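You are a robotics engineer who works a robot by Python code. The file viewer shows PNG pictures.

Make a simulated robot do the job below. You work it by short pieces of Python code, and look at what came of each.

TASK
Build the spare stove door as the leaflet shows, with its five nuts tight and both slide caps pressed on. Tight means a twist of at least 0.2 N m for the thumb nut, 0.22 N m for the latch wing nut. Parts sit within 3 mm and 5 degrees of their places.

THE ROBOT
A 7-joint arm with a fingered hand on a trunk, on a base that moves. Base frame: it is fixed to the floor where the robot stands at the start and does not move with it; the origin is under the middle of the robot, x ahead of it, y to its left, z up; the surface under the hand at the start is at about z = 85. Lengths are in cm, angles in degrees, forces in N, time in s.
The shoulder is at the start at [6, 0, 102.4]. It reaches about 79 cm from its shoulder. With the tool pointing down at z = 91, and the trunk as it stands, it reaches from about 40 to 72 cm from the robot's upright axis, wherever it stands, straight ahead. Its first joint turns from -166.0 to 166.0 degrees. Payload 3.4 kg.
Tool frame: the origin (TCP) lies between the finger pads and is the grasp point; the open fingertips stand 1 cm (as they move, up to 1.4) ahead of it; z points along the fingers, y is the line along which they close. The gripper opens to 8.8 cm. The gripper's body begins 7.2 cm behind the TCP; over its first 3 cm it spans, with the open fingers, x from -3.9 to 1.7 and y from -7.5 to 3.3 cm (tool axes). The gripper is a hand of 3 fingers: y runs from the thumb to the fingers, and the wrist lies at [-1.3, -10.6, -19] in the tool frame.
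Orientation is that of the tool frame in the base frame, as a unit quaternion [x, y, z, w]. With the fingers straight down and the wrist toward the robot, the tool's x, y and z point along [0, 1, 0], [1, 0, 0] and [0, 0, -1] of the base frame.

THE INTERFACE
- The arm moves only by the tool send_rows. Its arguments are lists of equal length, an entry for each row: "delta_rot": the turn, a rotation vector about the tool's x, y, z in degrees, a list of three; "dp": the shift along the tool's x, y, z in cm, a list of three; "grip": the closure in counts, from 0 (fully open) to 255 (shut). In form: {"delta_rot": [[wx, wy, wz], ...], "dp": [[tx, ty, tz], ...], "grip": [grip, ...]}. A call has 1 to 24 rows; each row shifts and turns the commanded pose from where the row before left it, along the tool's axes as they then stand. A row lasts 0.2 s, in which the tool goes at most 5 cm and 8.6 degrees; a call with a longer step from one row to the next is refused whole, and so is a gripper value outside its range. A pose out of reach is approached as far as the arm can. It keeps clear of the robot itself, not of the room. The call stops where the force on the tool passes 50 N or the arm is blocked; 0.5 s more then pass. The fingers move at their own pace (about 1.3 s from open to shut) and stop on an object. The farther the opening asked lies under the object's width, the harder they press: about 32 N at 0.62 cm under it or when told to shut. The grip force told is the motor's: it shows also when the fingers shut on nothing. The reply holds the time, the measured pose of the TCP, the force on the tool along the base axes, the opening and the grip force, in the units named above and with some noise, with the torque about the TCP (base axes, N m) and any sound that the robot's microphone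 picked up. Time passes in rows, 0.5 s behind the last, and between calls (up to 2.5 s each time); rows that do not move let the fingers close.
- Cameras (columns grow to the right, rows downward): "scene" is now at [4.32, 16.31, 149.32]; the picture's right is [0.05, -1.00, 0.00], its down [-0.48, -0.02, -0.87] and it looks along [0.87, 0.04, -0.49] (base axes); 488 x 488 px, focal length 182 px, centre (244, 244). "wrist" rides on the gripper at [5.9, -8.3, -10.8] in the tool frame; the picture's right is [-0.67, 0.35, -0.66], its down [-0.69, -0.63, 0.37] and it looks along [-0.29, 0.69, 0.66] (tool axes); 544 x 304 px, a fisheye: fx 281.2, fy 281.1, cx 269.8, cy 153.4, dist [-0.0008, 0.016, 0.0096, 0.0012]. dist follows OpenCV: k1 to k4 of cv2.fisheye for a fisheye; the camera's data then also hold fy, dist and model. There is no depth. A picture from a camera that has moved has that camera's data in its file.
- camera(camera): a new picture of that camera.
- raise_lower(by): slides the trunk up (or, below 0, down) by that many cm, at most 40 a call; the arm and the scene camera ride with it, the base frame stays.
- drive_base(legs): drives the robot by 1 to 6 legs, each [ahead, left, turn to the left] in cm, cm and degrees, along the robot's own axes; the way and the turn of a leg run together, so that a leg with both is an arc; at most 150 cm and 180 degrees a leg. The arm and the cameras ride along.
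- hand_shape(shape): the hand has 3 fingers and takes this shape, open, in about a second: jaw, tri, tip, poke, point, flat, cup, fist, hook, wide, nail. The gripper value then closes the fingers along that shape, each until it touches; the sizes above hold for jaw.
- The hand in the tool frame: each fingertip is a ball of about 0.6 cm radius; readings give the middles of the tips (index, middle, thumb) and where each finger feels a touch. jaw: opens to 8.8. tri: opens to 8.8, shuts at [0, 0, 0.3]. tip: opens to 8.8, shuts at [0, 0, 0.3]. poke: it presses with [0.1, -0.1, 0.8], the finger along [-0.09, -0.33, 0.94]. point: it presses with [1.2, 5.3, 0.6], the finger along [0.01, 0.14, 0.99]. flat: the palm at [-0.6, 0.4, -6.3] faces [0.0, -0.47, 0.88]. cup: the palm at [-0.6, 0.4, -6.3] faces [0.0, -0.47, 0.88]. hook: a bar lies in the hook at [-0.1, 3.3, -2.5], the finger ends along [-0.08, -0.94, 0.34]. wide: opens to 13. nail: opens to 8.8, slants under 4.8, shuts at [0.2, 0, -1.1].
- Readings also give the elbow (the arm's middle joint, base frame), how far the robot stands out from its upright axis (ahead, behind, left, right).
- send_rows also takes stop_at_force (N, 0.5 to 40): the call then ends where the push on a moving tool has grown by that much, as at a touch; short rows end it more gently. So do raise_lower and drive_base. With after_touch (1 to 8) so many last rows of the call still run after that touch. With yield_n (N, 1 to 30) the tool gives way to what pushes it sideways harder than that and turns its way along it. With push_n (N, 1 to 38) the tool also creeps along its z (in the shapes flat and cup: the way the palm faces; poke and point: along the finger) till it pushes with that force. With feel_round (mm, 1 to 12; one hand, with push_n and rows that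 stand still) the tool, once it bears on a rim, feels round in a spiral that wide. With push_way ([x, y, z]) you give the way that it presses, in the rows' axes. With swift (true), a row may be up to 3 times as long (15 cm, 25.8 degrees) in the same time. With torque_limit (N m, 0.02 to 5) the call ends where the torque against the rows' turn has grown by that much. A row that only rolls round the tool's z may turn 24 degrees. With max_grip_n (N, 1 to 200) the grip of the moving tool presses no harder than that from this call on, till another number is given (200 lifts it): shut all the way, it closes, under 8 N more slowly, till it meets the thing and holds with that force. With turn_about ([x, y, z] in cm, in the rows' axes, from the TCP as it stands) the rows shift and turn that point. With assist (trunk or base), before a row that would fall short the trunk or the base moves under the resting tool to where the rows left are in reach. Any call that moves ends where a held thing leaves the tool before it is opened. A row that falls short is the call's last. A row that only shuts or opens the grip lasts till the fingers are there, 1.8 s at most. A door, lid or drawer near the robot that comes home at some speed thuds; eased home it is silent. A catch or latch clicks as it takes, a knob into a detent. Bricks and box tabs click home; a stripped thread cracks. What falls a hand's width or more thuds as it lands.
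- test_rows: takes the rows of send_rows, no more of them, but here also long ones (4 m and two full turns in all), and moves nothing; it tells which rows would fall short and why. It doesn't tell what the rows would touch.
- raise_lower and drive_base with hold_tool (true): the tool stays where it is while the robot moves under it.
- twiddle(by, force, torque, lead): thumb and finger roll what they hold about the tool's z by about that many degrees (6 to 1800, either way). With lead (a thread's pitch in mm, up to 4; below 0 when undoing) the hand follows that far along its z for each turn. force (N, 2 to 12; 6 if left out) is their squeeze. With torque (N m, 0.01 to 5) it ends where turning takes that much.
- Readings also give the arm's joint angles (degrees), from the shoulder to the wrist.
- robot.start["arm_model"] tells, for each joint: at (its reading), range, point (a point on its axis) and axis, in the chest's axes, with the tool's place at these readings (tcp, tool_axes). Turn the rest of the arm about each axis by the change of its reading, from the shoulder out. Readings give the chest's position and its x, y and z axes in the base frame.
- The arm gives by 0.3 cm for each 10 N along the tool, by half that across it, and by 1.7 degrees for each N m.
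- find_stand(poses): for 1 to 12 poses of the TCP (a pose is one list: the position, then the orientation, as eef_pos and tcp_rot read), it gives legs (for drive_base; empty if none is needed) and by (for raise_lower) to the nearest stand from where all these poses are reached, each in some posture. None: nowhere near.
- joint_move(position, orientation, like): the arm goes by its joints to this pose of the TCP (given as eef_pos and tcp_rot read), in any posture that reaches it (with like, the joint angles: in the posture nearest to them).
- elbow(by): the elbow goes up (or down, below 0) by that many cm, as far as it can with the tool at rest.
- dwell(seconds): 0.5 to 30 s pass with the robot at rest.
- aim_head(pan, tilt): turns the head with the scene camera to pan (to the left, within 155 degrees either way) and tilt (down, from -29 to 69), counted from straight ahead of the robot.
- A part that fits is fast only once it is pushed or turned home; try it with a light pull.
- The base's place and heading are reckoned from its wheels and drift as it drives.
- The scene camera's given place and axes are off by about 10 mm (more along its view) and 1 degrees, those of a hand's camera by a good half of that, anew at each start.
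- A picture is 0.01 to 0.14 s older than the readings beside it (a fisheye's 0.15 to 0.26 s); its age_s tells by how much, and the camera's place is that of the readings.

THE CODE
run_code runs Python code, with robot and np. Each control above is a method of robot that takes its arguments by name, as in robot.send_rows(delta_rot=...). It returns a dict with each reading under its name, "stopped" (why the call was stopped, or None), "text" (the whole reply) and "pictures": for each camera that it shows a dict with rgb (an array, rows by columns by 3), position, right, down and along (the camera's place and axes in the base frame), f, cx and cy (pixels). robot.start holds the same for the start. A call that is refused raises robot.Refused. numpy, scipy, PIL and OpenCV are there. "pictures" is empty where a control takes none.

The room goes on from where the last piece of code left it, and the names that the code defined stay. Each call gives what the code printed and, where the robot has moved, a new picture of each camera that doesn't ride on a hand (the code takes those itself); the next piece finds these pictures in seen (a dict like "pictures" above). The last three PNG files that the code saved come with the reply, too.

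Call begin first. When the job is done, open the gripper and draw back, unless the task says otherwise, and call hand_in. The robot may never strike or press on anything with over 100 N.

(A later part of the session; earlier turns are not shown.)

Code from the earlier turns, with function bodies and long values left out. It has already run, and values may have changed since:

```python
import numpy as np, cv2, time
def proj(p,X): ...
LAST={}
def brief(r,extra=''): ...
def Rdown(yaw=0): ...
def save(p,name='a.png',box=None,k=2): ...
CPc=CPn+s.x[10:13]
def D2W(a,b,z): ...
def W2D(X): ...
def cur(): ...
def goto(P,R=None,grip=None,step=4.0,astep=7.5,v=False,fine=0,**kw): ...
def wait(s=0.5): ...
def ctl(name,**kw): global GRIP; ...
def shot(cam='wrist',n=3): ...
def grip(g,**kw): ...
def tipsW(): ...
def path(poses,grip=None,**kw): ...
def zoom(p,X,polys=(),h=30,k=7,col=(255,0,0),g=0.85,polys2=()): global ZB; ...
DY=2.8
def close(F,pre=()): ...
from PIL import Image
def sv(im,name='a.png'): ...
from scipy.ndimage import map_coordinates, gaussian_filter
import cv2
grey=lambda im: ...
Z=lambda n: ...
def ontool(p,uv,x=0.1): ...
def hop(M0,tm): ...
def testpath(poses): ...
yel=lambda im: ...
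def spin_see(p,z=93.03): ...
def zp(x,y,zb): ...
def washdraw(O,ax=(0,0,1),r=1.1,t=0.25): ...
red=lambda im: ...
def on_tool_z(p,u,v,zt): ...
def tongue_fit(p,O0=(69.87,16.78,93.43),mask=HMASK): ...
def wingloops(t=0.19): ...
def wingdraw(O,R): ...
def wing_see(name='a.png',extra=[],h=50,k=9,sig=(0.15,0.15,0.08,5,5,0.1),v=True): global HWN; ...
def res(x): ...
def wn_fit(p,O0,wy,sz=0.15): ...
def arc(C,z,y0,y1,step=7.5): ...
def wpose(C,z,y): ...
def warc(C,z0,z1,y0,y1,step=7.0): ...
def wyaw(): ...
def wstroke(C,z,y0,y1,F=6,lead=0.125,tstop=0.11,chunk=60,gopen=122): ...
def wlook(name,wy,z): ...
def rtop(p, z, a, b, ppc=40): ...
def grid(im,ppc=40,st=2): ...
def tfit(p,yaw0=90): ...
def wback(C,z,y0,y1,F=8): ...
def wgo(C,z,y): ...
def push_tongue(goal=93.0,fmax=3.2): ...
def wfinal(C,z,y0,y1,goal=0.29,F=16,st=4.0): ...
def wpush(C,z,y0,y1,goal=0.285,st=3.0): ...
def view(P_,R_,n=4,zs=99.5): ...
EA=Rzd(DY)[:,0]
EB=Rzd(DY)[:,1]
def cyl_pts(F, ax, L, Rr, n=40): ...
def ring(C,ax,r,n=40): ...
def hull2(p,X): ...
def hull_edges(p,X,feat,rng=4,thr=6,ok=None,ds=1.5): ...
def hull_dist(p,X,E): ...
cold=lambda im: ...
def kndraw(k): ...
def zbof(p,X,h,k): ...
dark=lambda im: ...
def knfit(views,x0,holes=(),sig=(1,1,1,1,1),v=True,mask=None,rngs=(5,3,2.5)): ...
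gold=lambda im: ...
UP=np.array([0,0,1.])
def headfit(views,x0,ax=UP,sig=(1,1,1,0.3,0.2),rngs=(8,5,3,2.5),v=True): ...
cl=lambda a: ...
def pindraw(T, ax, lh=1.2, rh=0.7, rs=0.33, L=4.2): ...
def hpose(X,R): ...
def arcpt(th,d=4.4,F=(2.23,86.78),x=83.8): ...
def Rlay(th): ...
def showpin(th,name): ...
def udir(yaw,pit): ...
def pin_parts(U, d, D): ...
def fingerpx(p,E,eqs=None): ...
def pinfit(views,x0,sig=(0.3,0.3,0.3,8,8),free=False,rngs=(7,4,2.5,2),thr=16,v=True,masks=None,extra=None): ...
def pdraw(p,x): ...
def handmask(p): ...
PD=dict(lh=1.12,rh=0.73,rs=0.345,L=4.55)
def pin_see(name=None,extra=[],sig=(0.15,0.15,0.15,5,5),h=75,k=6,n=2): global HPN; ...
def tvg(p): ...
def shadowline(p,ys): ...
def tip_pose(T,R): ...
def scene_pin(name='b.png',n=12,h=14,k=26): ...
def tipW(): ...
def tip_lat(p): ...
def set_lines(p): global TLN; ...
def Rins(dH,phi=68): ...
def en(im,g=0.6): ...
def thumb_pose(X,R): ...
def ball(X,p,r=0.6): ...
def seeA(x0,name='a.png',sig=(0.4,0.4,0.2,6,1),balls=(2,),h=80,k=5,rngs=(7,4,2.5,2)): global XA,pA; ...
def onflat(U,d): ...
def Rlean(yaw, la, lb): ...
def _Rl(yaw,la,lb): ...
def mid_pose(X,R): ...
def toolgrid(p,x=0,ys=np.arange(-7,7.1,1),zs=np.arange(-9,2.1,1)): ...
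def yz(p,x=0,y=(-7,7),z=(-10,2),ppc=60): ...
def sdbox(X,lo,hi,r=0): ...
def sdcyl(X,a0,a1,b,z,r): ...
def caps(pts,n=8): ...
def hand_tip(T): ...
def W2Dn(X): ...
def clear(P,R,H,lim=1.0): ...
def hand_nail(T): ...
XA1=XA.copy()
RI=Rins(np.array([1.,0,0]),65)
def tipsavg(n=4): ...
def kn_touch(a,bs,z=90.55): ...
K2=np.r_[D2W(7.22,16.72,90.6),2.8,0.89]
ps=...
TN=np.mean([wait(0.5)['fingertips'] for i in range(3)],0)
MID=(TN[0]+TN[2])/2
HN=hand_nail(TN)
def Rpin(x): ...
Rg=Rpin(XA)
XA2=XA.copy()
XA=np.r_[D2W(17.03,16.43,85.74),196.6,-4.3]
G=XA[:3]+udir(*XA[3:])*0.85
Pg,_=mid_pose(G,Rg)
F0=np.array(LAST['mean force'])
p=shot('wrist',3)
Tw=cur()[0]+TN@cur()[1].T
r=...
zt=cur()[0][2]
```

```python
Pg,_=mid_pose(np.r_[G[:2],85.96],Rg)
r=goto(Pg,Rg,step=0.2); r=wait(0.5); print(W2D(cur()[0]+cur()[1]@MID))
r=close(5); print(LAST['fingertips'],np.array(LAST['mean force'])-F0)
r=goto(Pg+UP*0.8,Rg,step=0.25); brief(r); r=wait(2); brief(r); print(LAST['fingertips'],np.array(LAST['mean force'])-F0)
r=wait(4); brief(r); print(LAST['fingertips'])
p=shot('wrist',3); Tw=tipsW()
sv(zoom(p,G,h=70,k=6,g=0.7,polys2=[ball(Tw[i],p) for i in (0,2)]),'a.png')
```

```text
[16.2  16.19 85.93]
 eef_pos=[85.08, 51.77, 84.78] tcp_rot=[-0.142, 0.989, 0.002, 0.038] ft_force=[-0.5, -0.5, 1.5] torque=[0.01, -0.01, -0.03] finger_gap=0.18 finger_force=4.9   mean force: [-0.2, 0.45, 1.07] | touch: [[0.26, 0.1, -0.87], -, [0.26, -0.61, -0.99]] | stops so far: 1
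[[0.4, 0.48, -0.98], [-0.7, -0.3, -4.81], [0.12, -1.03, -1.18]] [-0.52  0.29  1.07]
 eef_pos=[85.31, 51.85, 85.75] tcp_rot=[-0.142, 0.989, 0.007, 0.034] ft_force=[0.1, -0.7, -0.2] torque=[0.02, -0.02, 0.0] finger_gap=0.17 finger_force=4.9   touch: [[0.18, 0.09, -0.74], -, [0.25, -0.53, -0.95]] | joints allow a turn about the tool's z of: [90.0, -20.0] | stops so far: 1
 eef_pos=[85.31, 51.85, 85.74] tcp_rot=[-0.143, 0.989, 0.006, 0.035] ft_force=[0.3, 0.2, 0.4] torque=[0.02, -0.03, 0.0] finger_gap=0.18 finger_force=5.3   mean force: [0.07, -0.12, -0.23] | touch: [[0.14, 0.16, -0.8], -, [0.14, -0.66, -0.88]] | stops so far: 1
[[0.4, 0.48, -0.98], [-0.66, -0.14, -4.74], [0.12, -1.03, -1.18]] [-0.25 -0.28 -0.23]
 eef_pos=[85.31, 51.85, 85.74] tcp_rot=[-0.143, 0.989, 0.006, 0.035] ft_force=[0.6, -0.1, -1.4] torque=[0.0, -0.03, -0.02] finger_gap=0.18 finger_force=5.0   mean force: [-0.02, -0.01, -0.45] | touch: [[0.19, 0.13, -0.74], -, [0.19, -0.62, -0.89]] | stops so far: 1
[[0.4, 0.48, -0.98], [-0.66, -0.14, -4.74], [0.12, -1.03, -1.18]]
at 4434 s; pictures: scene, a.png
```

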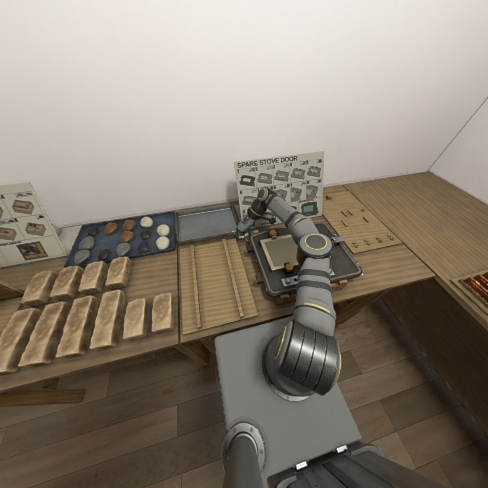

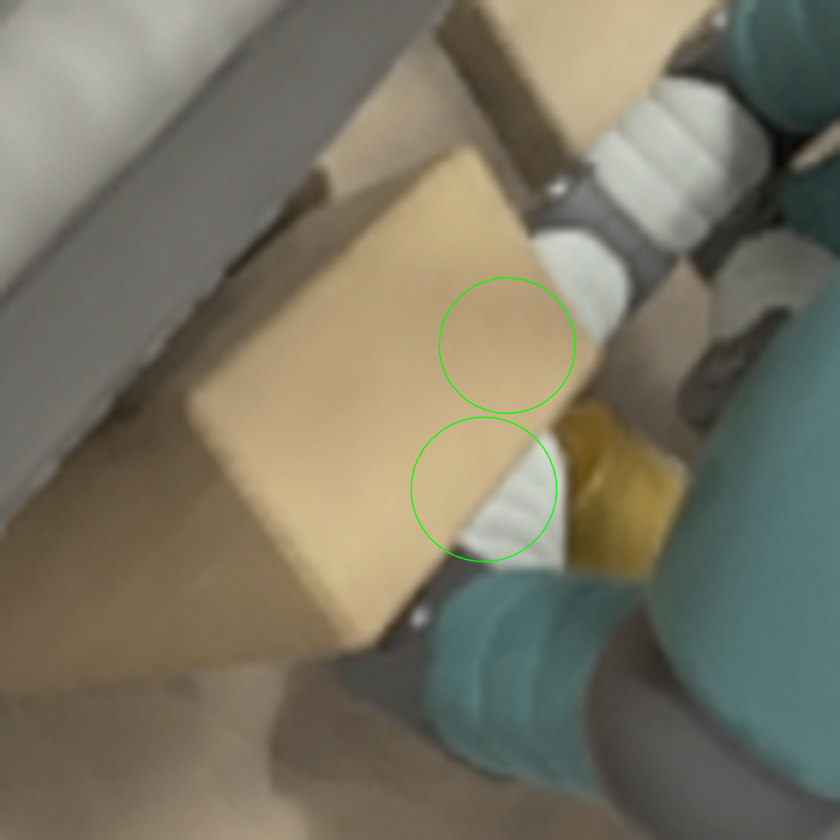

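```python
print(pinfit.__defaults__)
r=goto(Pg+UP*3.5+EB*0.6,Rg,step=0.6); r=goto(Pg+UP*6.5+EB*3.0-EA*1.0,Rg,step=0.8); brief(r); r=wait(0.5)
HPN=(np.array([0.2-0.85,-0.25,-0.6]),np.array([1.,0,0])); PRI=[-0.25,-0.6,0.0]
def pin_see(name=None,extra=[],h=75,k=6,n=2,sy=1.0,v=True):
    global HPN
    p=shot('wrist',n); P,R=cur(); U=P+R@HPN[0]; d=R@HPN[1]
    x0=np.r_[U,np.degrees(np.arctan2(d[1],d[0])),np.degrees(np.arcsin(d[2]))]
    def ex(U,d):
        c=R.T@(U+0.85*d-P); dd=R.T@d
        return np.array([(c[1]-PRI[0])/0.04,(c[2]-PRI[1])/0.04,(np.degrees(np.arcsin(dd[1]))-PRI[2])/sy])
    x,_=pinfit([p],x0,sig=(0.5,0.5,0.5,20,20),masks=[handmask(p)],extra=ex,v=False,rngs=(6,4,2.5,2))
    U,d=x[:3],udir(x[3],x[4]); HPN=(R.T@(U-P),R.T@d)
    if v: print('t',LAST['clock'],'tip',W2D(U+d*PD['L']),'| tool: U',HPN[0].round(2),'tip',(HPN[0]+HPN[1]*PD['L']).round(2),'yaw,pitch',np.degrees(np.arcsin(HPN[1][1:])).round(1),LAST['finger_gap'],LAST.get('touch'))
    if name: sv(zoom(p,U+d*2,pdraw(p,x)+extra,h=h,k=k),name)
    return p,x
p,x=pin_see('a.png',n=3); save(p,'b.png',k=2)
```

```text
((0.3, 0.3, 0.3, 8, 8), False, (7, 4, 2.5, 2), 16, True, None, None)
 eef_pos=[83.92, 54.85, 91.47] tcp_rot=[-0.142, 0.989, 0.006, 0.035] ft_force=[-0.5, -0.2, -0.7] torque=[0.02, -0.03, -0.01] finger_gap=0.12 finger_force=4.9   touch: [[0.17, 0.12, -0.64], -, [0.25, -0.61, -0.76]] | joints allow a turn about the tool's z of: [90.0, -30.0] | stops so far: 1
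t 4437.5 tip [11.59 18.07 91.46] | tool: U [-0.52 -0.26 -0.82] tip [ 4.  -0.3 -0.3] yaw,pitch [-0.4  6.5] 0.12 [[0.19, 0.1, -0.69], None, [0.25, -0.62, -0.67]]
at 4437 s; pictures: scene, a.png, b.png
```

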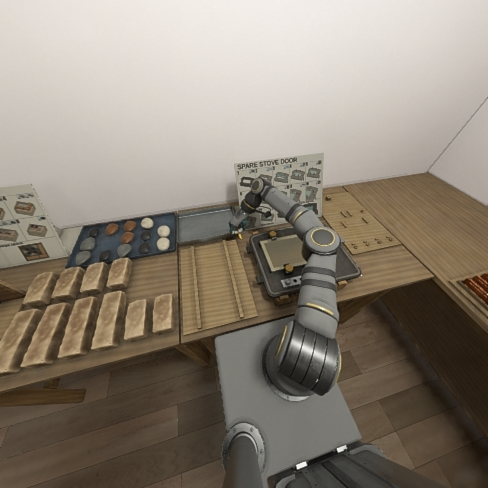

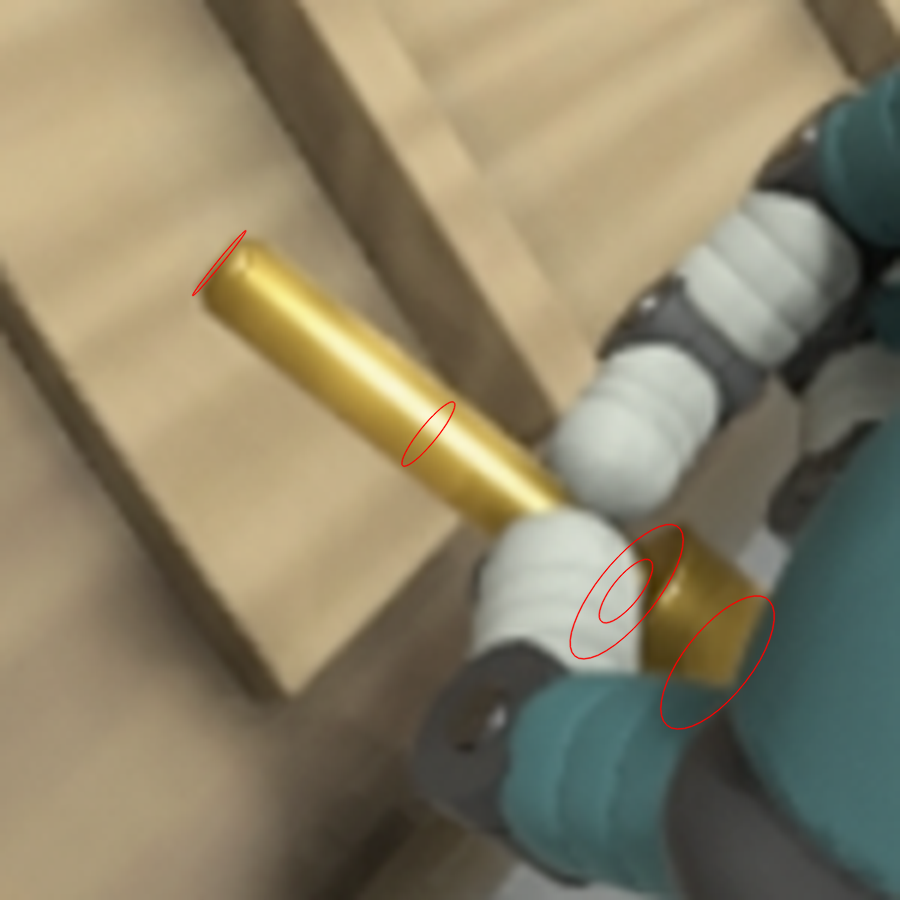

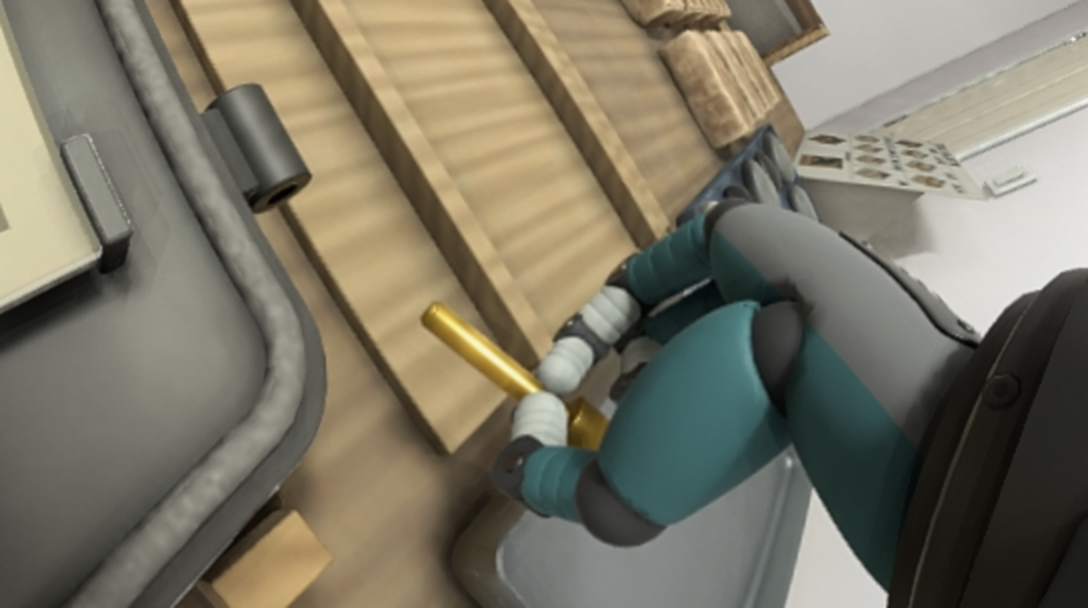

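```python
Rb=Rdown(DY+90)
def gp(X,R): return (np.array(X,float)-R@np.array([0.3,-0.25,-0.65]),R)
ps=[gp(D2W(13,26,92),Rdown(DY+97)),gp(D2W(10,33,91.5),Rb),gp(D2W(10,33,88.0),Rb)]
print(testpath(ps))
r=goto(*ps[0],step=1.2,astep=3); r=goto(*ps[1],step=1.2,astep=3); r=goto(*ps[2],step=0.8); r=wait(0.5)
s1,x=pin_see(n=4); r=wait(5); s1,x=pin_see(n=4)
sv(zoom(s1,x[:3]+udir(*x[3:])*2.5,pdraw(s1,x),h=110,k=4,g=0.9),'a.png')
r=goto(*gp(D2W(10,33,87.0),Rb),step=0.4); r=wait(0.5); s2,x2=pin_see(n=4)
sv(zoom(s2,x2[:3]+udir(*x2[3:])*2.5,pdraw(s2,x2),h=110,k=4,g=0.9),'b.png')
```

```text
every row is in reach
fingertips at the last pose, as now bent (base frame): [[77.8, 69.1, 88.4], [78.9, 68.4, 92.2], [77.9, 67.6, 88.5]]
t 4442.9 tip [ 6.44 33.05 87.31] | tool: U [-0.57 -0.21 -0.84] tip [ 3.89 -0.28  0.05] yaw,pitch [-0.9 11.2] 0.13 [[0.22, 0.03, -0.64], None, [0.19, -0.58, -0.76]]
t 4447.9 tip [ 6.44 33.04 87.31] | tool: U [-0.57 -0.21 -0.84] tip [ 3.89 -0.28  0.05] yaw,pitch [-0.9 11.2] 0.13 [[0.18, 0.18, -0.63], None, [0.24, -0.65, -0.69]]
t 4449.4 tip [ 6.38 32.92 86.35] | tool: U [-0.57 -0.22 -0.86] tip [ 3.9  -0.31  0.  ] yaw,pitch [-1.2 10.9] 0.13 [[0.26, 0.07, -0.66], None, [0.19, -0.63, -0.71]]
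at 4449 s; pictures: scene, a.png, b.png
```

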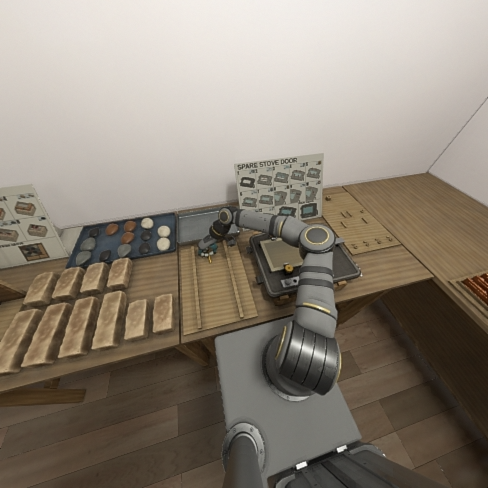

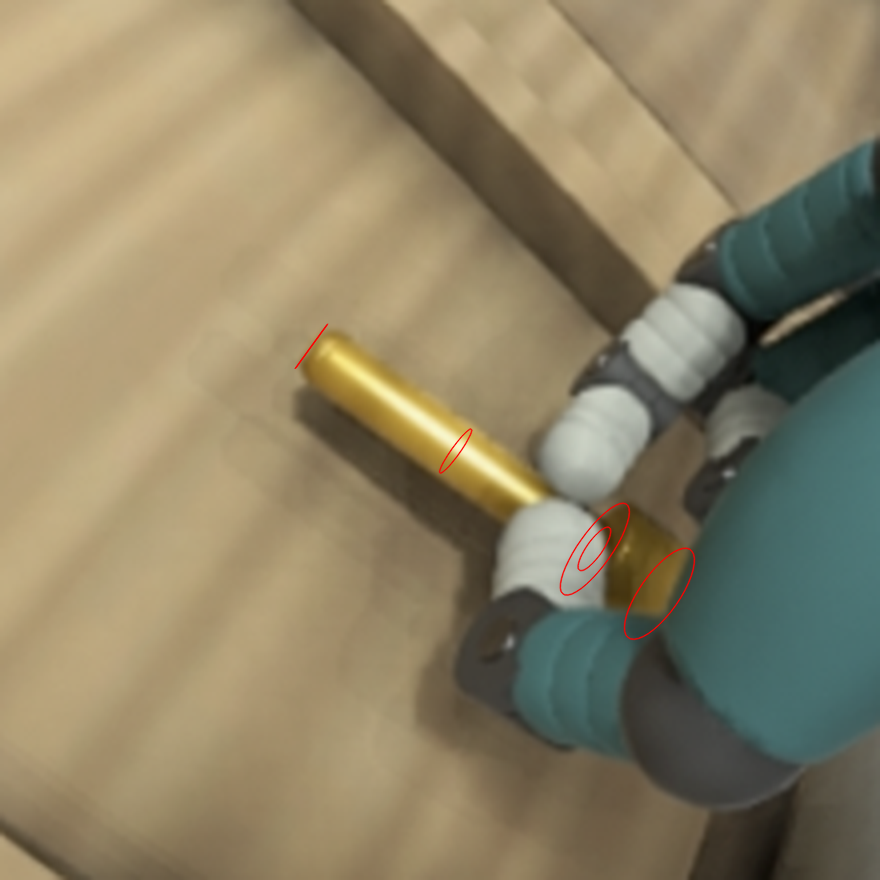

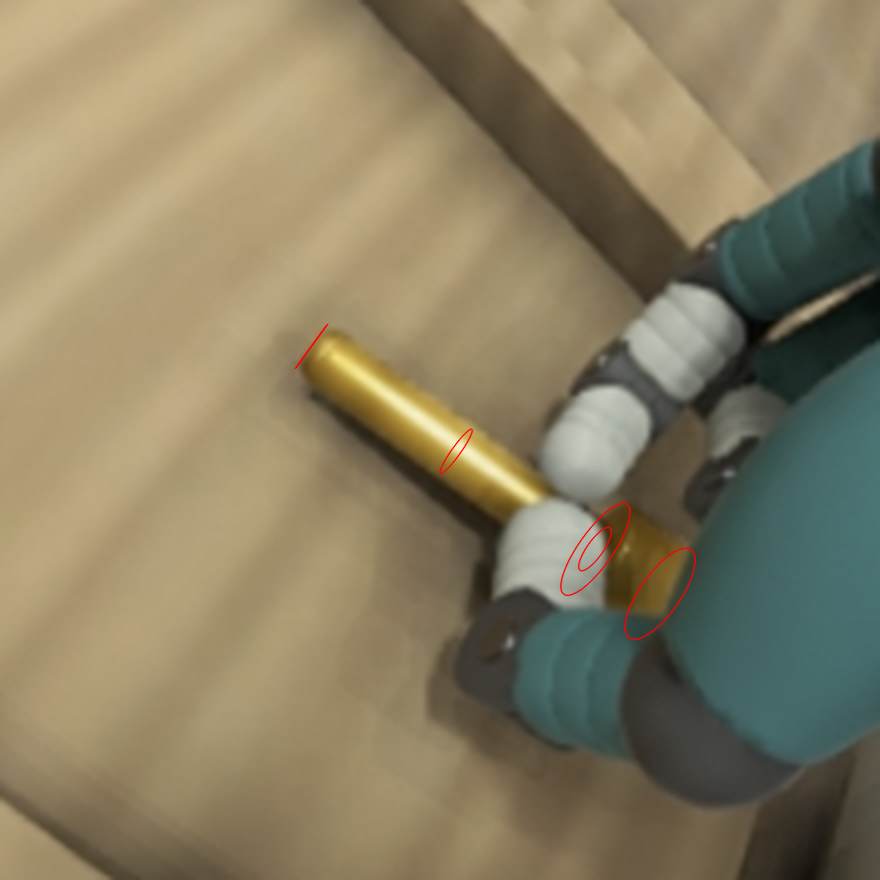

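```python
r=goto(*gp(D2W(10,33,89.0),Rb),step=0.5); r=wait(0.5); s3,x3=pin_see(n=5)
r=goto(*gp(D2W(10,33,90.0),Rb),step=0.5); r=wait(0.5); s4,x4=pin_see(n=5)
ims=[rtop(s,85.5,(4,12),(30,37),50) for s in (s2,s1,s3,s4)]
for im in ims:
    for k in range(0,8): cv2.line(im,(k*50,0),(k*50,8),(255,0,0),1)
sv(np.hstack([np.clip((im.astype(float)-40)*1.5,0,255) for im in ims]),'a.png')
```

```text
t 4451.2 tip [ 6.35 32.79 88.53] | tool: U [-0.58 -0.21 -0.83] tip [ 3.92 -0.45 -0.17] yaw,pitch [-3.   8.4] 0.13 [[0.2, 0.15, -0.67], None, [0.22, -0.65, -0.72]]
t 4452.5 tip [ 6.4  32.82 89.51] | tool: U [-0.58 -0.21 -0.83] tip [ 3.91 -0.42 -0.13] yaw,pitch [-2.6  8.7] 0.13 [[0.28, 0.06, -0.7], None, [0.18, -0.57, -0.7]]
at 4453 s; pictures: scene, a.png
```

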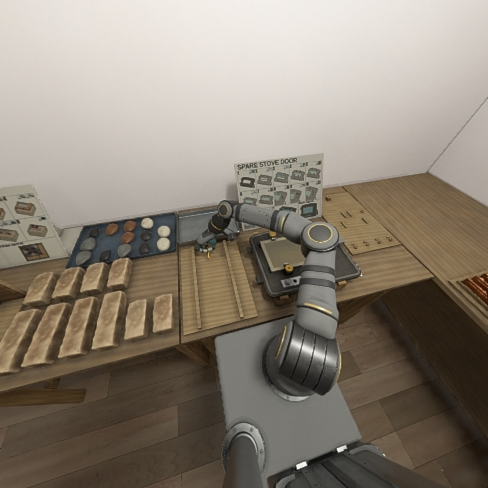

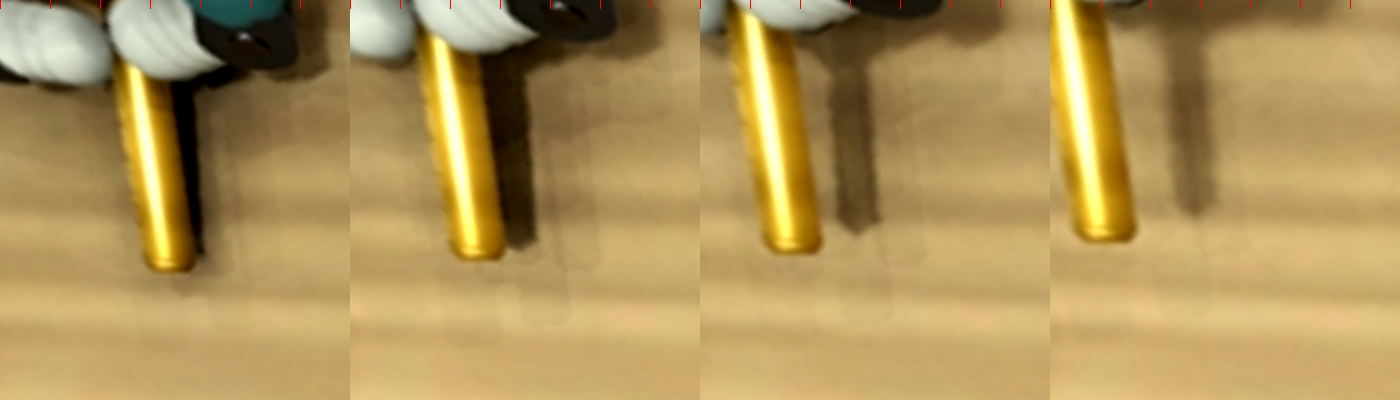

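```python
def shadow_line(s,bc,a0,a1,zb=85.5,right_only=False):
    im=rtop(s,zb,(4,12),(30,37),50).astype(float).sum(-1); im=np.log(gaussian_filter(im,(4,1.5))); out=[]
    for a in np.arange(a0,a1,0.1):
        row=im[int((12-a)*50)]; c=int((37-bc)*50); g=np.gradient(row)
        def cen(lo,hi,sg):
            w=sg*g[lo:hi]; j=np.argmax(w); w=np.clip(w-0.5*w[j],0,None); return lo+(w*np.arange(len(w))).sum()/w.sum()
        R_=cen(c+3,c+34,1); L_=np.nan if right_only else cen(c-30,c-3,-1)
        out.append((a,37-(L_+.5)/50,37-(R_+.5)/50))
    return np.array(out)
SL=[]
for s,bc,a0,a1,ro in ((s2,33.35,7.3,9.6,True),(s1,33.7,7.4,10.2,True),(s3,33.92,7.8,10.6,False),(s4,34.18,8.2,10.8,False)):
    L=shadow_line(s,bc,a0,a1,right_only=ro); m=L[:,2] if ro else L[:,1:].mean(1)
    c=np.polyfit(L[:,0]-9,m,1); G_=W2D(s['P']+s['R']@[0.3,-0.25,-0.65])
    print(np.degrees(np.arctan(c[0])).round(2),c[1].round(2),(m-np.polyval(c,L[:,0]-9)).std().round(3),'width',np.nanmean(L[:,1]-L[:,2]) if not ro else '',G_, (s['R'].T@EA).round(3))
for yw in (-3,0,3):
    PRI[2]=yw; pin_see(n=3,sy=0.02)
```

```text
3.55 33.07 0.007 width  [ 9.98 32.98 87.  ] [-1. -0. -0.]
3.69 33.4 0.009 width  [10.03 33.07 88.  ] [-1.    -0.    -0.001]
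3.87 33.93 0.012 width 0.7972467291500605 [ 9.96 32.99 89.02] [-1. -0.  0.]
4.04 34.15 0.015 width 0.7931037583608034 [10.01 32.99 90.03] [-1. -0.  0.]
t 4452.5 tip [ 6.39 32.79 89.55] | tool: U [-0.58 -0.21 -0.82] tip [ 3.91 -0.45 -0.17] yaw,pitch [-3.   8.2] 0.13 [[0.28, 0.06, -0.7], None, [0.18, -0.57, -0.7]]
t 4452.5 tip [ 6.43 33.   89.27] | tool: U [-0.57 -0.24 -0.85] tip [ 3.88 -0.24  0.11] yaw,pitch [-0.  12.1] 0.13 [[0.28, 0.06, -0.7], None, [0.18, -0.57, -0.7]]
t 4452.5 tip [ 6.48 33.21 88.99] | tool: U [-0.54 -0.27 -0.89] tip [ 3.82 -0.03  0.38] yaw,pitch [ 3.  16.3] 0.13 [[0.28, 0.06, -0.7], None, [0.18, -0.57, -0.7]]
at 4453 s; pictures: none, as the robot has not moved
```

```python
PRI[2]=-1.6; p,x=pin_see(n=3,sy=0.05); HA=(HPN[0].copy(),HPN[1].copy())
T=np.array(LAST['fingertips']); HNc=hand_nail(T)
RI2=Rins(HPN[1],65); print((RI2@HPN[1]).round(3),-EA)
ps=[tip_pose(D2W(8.5,24,94),Rins(HPN[1],20)),tip_pose(D2W(8.5,18.5,94.5),RI2),tip_pose(K2[:3]+EA*0.8+UP*0.0,RI2),tip_pose(K2[:3]-EA*2.6,RI2)]
for q in ps: print(clear(*q,HNc,1.3),W2D(q[0]+q[1]@CPc),W2D(q[0]+q[1]@[-1.3,-10.6,-19]))
print(testpath(ps))
```

```text
t 4452.5 tip [ 6.41 32.89 89.42] | tool: U [-0.58 -0.22 -0.84] tip [ 3.9  -0.35 -0.04] yaw,pitch [-1.6 10.1] 0.13 [[0.28, 0.06, -0.7], None, [0.18, -0.57, -0.7]]
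[-0.999 -0.049 -0.   ] [-0.999 -0.049 -0.   ]
{} [  8.17  20.04 107.6 ] [ 16.66  20.27 114.28]
{} [  8.17  25.32 106.92] [ 16.66  30.2  111.47]
{} [  7.69  23.54 103.02] [ 16.18  28.42 107.57]
{'th-door': 0.78, 'th-kn2': 0.95, 'ix-kn2': 0.75} [  4.29  23.54 103.02] [ 12.78  28.42 107.57]
every row is in reach
fingertips at the last pose, as now bent (base frame): [[77.0, 52.5, 90.0], [78.5, 55.5, 92.2], [77.1, 51.9, 91.4]]
at 4453 s; pictures: scene
```

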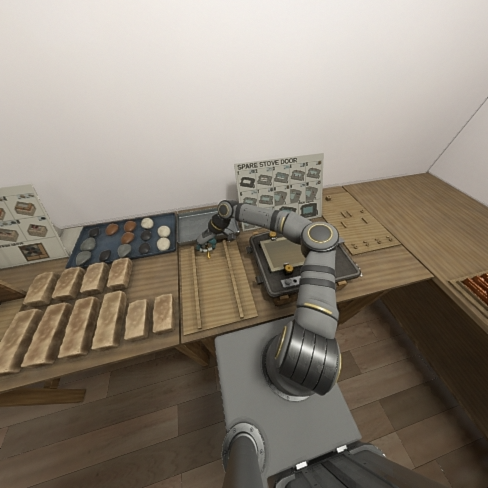

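```python
ps=[tip_pose(D2W(7.5,27,93),Rins(HPN[1],10)),tip_pose(D2W(8.2,21.5,93.5),RI2),tip_pose(D2W(8.2,17.2,93.0),RI2)]
print(testpath(ps))
r=goto(*ps[0],step=1.2,astep=4); r=goto(*ps[1],step=1.0,astep=5); r=wait(0.5); p,x=pin_see(n=2,sy=0.05)
if LAST['finger_gap']>0.08 and abs(np.degrees(np.arcsin(HPN[1][2]))-10)<4:
    RI2=Rins(HPN[1],65)
    r=goto(*tip_pose(D2W(8.2,17.0,92.8),RI2),step=1.0); r=goto(*tip_pose(K2[:3]+EA*0.6,RI2),step=0.5); r=wait(0.6); brief(r); print(LAST['joint angles'])
    p,x=pin_see(n=3,sy=0.05)
    K=knfit([p],K2,sig=(0.5,0.5,0.005,0.01,0.01),mask=lambda p,E:hull_dist(p,pin_parts(x[:3],udir(*x[3:]),PD)[1],E)<4); print('knuckle',W2D(K[:3]))
    sv(zoom(p,K[:3]+EA*0.8,pdraw(p,x),h=80,k=6,g=0.75,polys2=kndraw(K)),'a.png')
```

```text
every row is in reach
fingertips at the last pose, as now bent (base frame): [[80.5, 53.1, 92.5], [82.0, 56.1, 94.6], [80.6, 52.6, 93.9]]
t 4457.5 tip [ 8.3  21.39 93.27] | tool: U [-0.64 -0.03 -0.78] tip [ 3.81 -0.16  0.14] yaw,pitch [-1.6 11.6] 0.12 [[0.3, 0.04, -0.8], None, [0.2, -0.62, -0.55]]
 eef_pos=[80.21, 51.38, 90.35] tcp_rot=[0.045, 0.84, -0.536, -0.063] ft_force=[0.1, 0.0, -1.0] torque=[-0.04, -0.01, 0.0] finger_gap=0.19 finger_force=4.7   mean force: [-0.07, 0.26, -0.04] | touch: [[0.24, 0.11, -0.73], -, [0.15, -0.55, -0.7]] | stops so far: 1
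[13.2, 67.2, 52.1, 62.8, -67.4, 93.9, -42.7]
t 4461.1 tip [ 7.68 16.25 90.66] | tool: U [-0.46 -0.24 -0.88] tip [ 3.86 -0.37  0.54] yaw,pitch [-1.6 18.2] 0.19 [[0.24, 0.11, -0.73], None, [0.15, -0.55, -0.7]]
[75.82 51.89 90.6   2.8   0.89] [ 0. -0.] [53]
knuckle [ 7.12 16.79 90.6 ]
at 4461 s; pictures: scene, a.png
```

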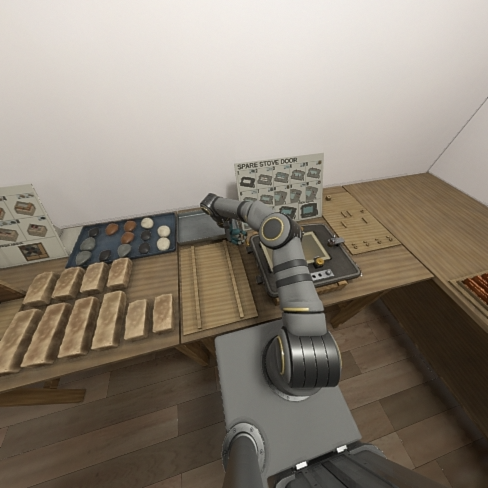

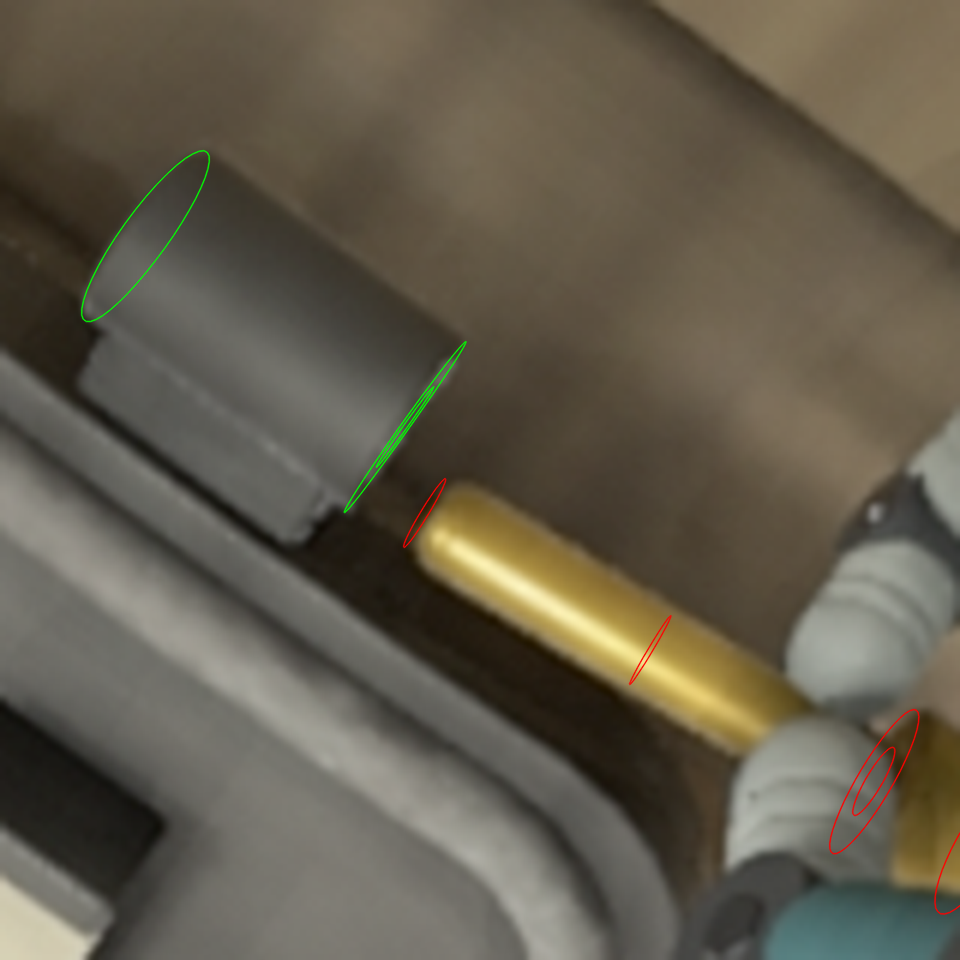

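```python
pa=p
r=wait(1.0); p,x=pin_see(n=4,sy=0.05); print(LAST['fingertips'])
cx,cy=300,195
def crop(p,k=7,h=55): return en(np.asarray(Image.fromarray(p['rgb']).crop((cx-100,cy-65,cx+30,cy+60)).resize((130*k//1,125*k//1),Image.BICUBIC)),0.7)
sv(np.hstack([crop(s4,6),crop(p,6)]),'a.png')
sv(np.clip((rtop(p,85.0,(4,16),(12,22),50).astype(float))*2.2,0,255),'b.png')
```

```text
t 4462.1 tip [ 7.69 16.22 90.65] | tool: U [-0.47 -0.24 -0.89] tip [ 3.84 -0.37  0.57] yaw,pitch [-1.6 18.7] 0.19 [[0.26, 0.07, -0.68], None, [0.16, -0.61, -0.72]]
[[0.37, 0.5, -1.06], [-0.66, -0.14, -4.74], [0.34, -0.98, -1.08]]
at 4462 s; pictures: scene, a.png, b.png
```

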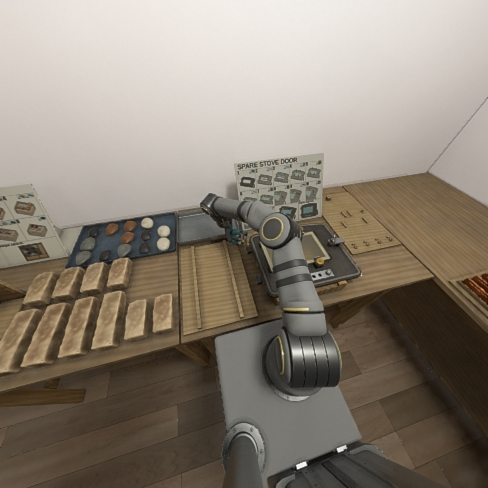

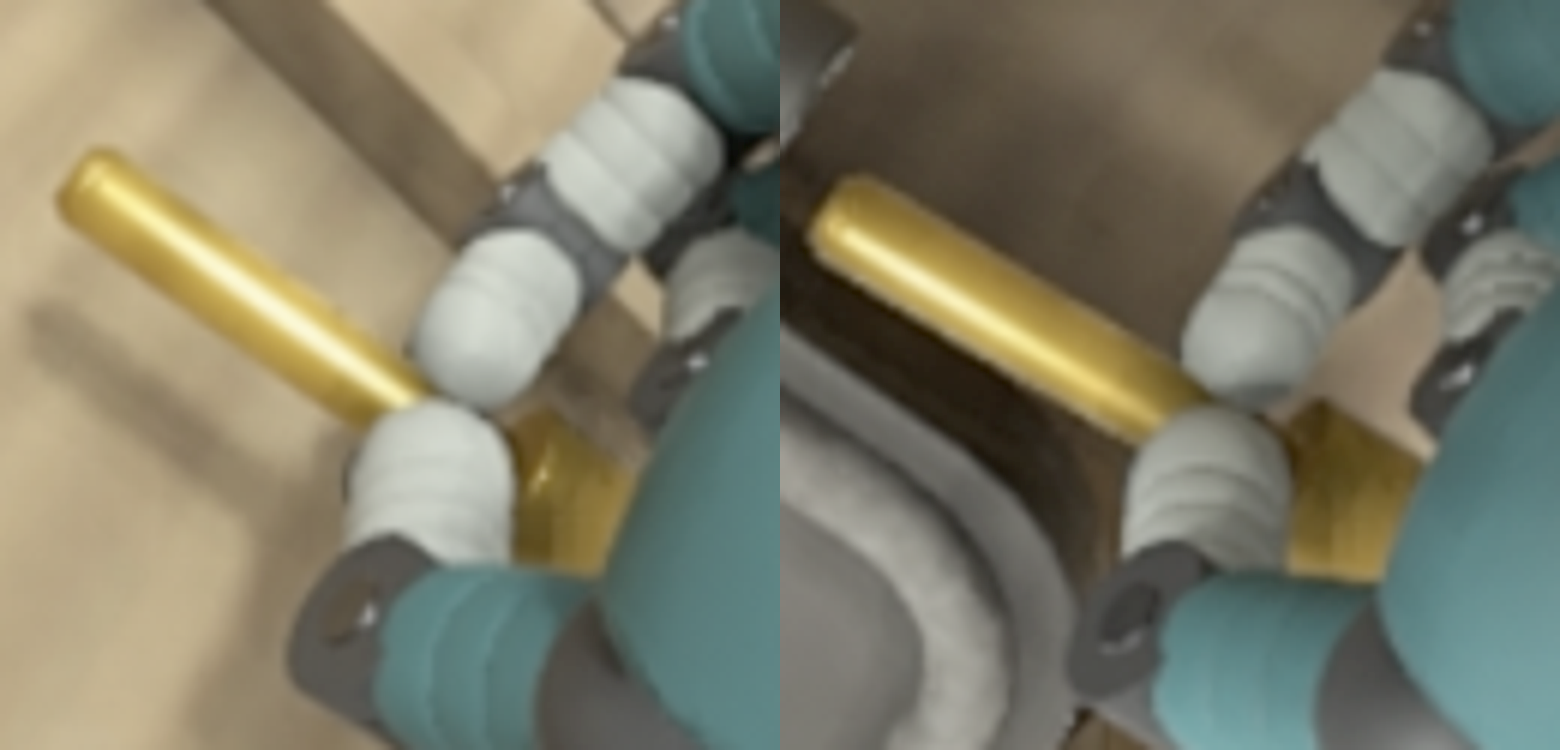

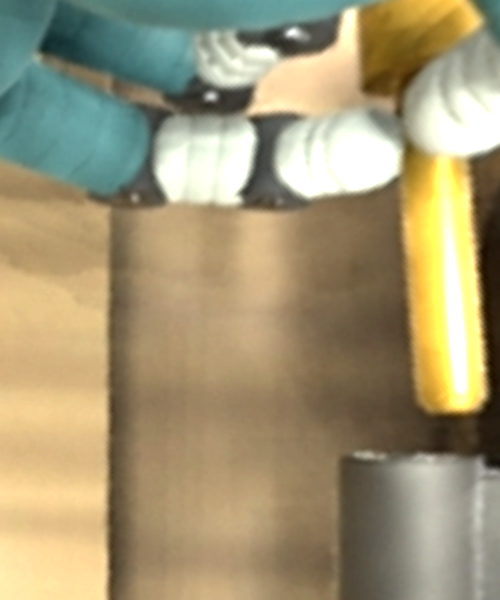

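```python
def taper(p,x,s0=1.7,s1=4.05,v=True):
    U,d=x[:3],udir(x[3],x[4]); im=(np.asarray(p['rgb']).astype(float)/255)**2.2; out=[]
    for s in np.arange(s0,s1,0.04):
        C=U+d*s; vv=C-p['position']; n=np.cross(d,vv); n/=np.linalg.norm(n); t=np.arange(-0.62,0.621,0.01)
        uv=proj(p,C+t[:,None]*n); c=np.stack([map_coordinates(im[...,k],[uv[:,1],uv[:,0]],order=3) for k in range(3)],-1)
        f=c[:,0]-1.0*c[:,2]; e=[]
        for sg in (-1,1):
            tt=t*sg; bg=f[tt>0.52].mean(); m=(tt>0.2)&(tt<0.5); g=-np.gradient(f,tt)[m]; j=np.argmax(g); w=np.clip(g-0.5*g[j],0,None); e.append((tt[m]*w).sum()/w.sum())
        out.append((s,e[0],e[1],np.linalg.norm(vv)))
    o=np.array(out); w=o[:,1]+o[:,2]; c=np.polyfit(o[:,0]-3,w,1)
    dd=-c[0]/c[1]*o[:,3].mean()
    if v: print('width',c[1].round(3),'depth slope err deg',np.degrees(dd).round(1),'res',(w-np.polyval(c,o[:,0]-3)).std().round(3))
    return o
def xof(p,Hh):
    U=p['P']+p['R']@Hh[0]; d=p['R']@Hh[1]; return np.r_[U,np.degrees(np.arctan2(d[1],d[0])),np.degrees(np.arcsin(d[2]))]
for s in (s1,s2,s3,s4): o=taper(s,xof(s,HA))
pp=shot('wrist',10); o=taper(pp,xof(pp,HPN)); o=taper(pa,xof(pa,HPN))
sc=shot('scene',8); sv(zoom(sc,K2[:3]+EA*2,[np.array([K2[:3],K2[:3]+EA*5])],h=20,k=20,g=0.7),'a.png')
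```

```text
width 0.671 depth slope err deg 104.4 res 0.031
width 0.624 depth slope err deg 108.9 res 0.028
width 0.579 depth slope err deg 113.7 res 0.047
width 0.556 depth slope err deg 101.4 res 0.045
width 0.696 depth slope err deg -23.7 res 0.022
width 0.711 depth slope err deg -26.1 res 0.016
at 4462 s; pictures: a.png
```

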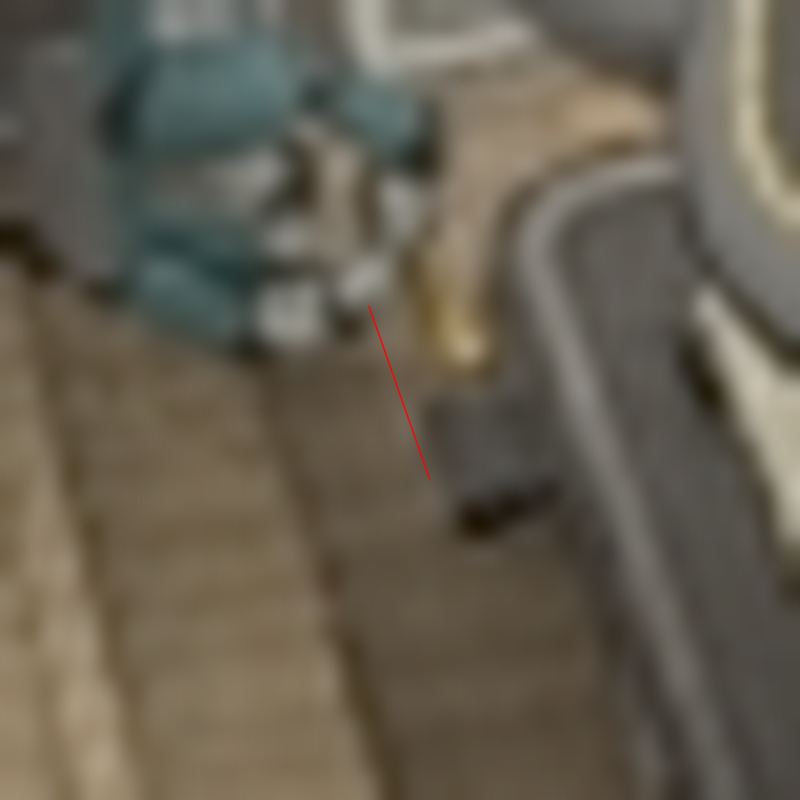

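```python
def tipuv(p,H=None):
    # image line of the shank near the tip: lateral offset (cm at the model depth) of the tip, from both edges
    H=H or HPN; U=p['P']+p['R']@H[0]; d=p['R']@H[1]; im=np.asarray(p['rgb']).astype(float); f=im[...,0]-im[...,2]; out=[]
    for s in np.arange(1.8,4.15,0.04):
        C=U+d*s; vv=C-p['position']; n=np.cross(d,vv); n/=np.linalg.norm(n); t=np.arange(-0.8,0.801,0.01)
        uv=proj(p,C+t[:,None]*n); c=map_coordinates(f,[uv[:,1],uv[:,0]],order=1); bg=np.median(np.r_[c[:12],c[-12:]]); m=c>bg+0.45*(np.percentile(c,90)-bg)
        out.append((s,(t[m].min()+t[m].max())/2))
    o=np.array(out); c=np.polyfit(o[:,0],o[:,1],1); return np.polyval(c,4.3),np.polyval(c,0.85)
HB=(HPN[0].copy(),HPN[1].copy())
print(tipuv(pp,HB))
P,R=cur(); print('tip',W2D(tipW()))
r=goto(P+UP*1.9+EB*0.4,R,step=0.5); r=goto(P+UP*1.9+EB*0.4-EA*1.3,R,step=0.5); r=wait(0.5)
p=shot('wrist',3); print(W2D(tipW()),np.round(tipuv(p,HB),3),LAST['finger_gap'])
sv(zoom(p,tipW(),pdraw(p,xof(p,HB)),h=70,k=6,g=0.7,polys2=kndraw(K)),'a.png')
```

```text
(np.float64(0.0018838398597318222), np.float64(0.009470412039743515))
tip [ 7.69 16.22 90.65]
[ 6.38 16.64 92.55] [0.089 0.033] 0.12
at 4465 s; pictures: scene, a.png
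```

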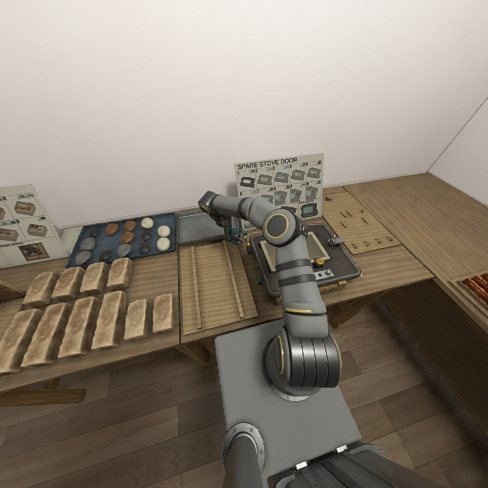

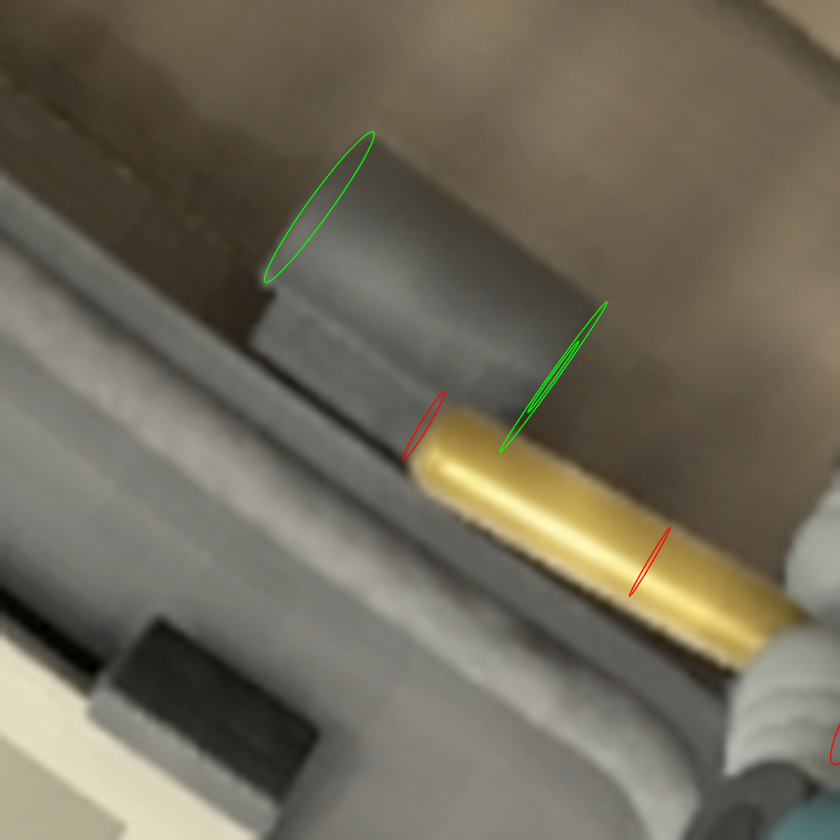

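```python
def unroll(p,K,ang=(-50,100),aa=(-2.2,0.3),ppd=4,ppc=150):
    th=np.radians(np.arange(ang[0],ang[1],1/ppd)); a=np.arange(aa[0],aa[1],1/ppc)
    X=K[:3]+a[:,None,None]*EA+K[4]*(np.sin(th)[None,:,None]*EB+np.cos(th)[None,:,None]*UP)
    uv=proj(p,X.reshape(-1,3)).reshape(len(a),len(th),2).astype(np.float32)
    im=cv2.remap(np.asarray(p['rgb']),uv[...,0],uv[...,1],cv2.INTER_CUBIC).astype(float)
    ref=im[:int(0.6*ppc)].mean(0,keepdims=True); o=np.clip(128+(im/ref-1)*350,0,255).astype(np.uint8).copy()
    for k in range(ang[0],ang[1],10): cv2.line(o,((k-ang[0])*ppd,0),((k-ang[0])*ppd,25 if k else 60),(255,0,0),1)
    return o
ims=[]; P0,R=cur(); log=[]
p=shot('wrist',6); ims.append(unroll(p,K)); base=tipuv(p,HB)[0]
for dz in (0.3,0.5,0.62,0.72):
    r=goto(P0-UP*dz+EB*0.12,R,step=0.3); p=shot('wrist',5); t=tipuv(p,HB)
    print(dz,W2D(tipW()),np.round(t,3),LAST['finger_gap'],LAST['ft_force']); ims.append(unroll(p,K))
    if abs(t[0]-base)>0.05: break
    base=t[0]
sv(np.vstack([np.hstack((ims+[0*ims[0]]*4)[i:i+2]) for i in (0,2,4)]),'b.png')
sv(zoom(p,tipW(),pdraw(p,xof(p,HB)),h=70,k=6,g=0.7,polys2=kndraw(K)),'a.png')
```

```text
0.3 [ 6.38 16.75 92.24] [0.091 0.034] 0.12 [-0.2, -0.1, -0.4]
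0.5 [ 6.38 16.77 92.04] [0.09  0.033] 0.12 [0.0, 0.2, 0.0]
0.62 [ 6.38 16.76 91.93] [0.093 0.032] 0.12 [-0.2, 0.8, -0.9]
0.72 [ 6.38 16.76 91.85] [0.094 0.031] 0.12 [-0.7, 0.1, -0.5]
at 4467 s; pictures: scene, b.png, a.png
```

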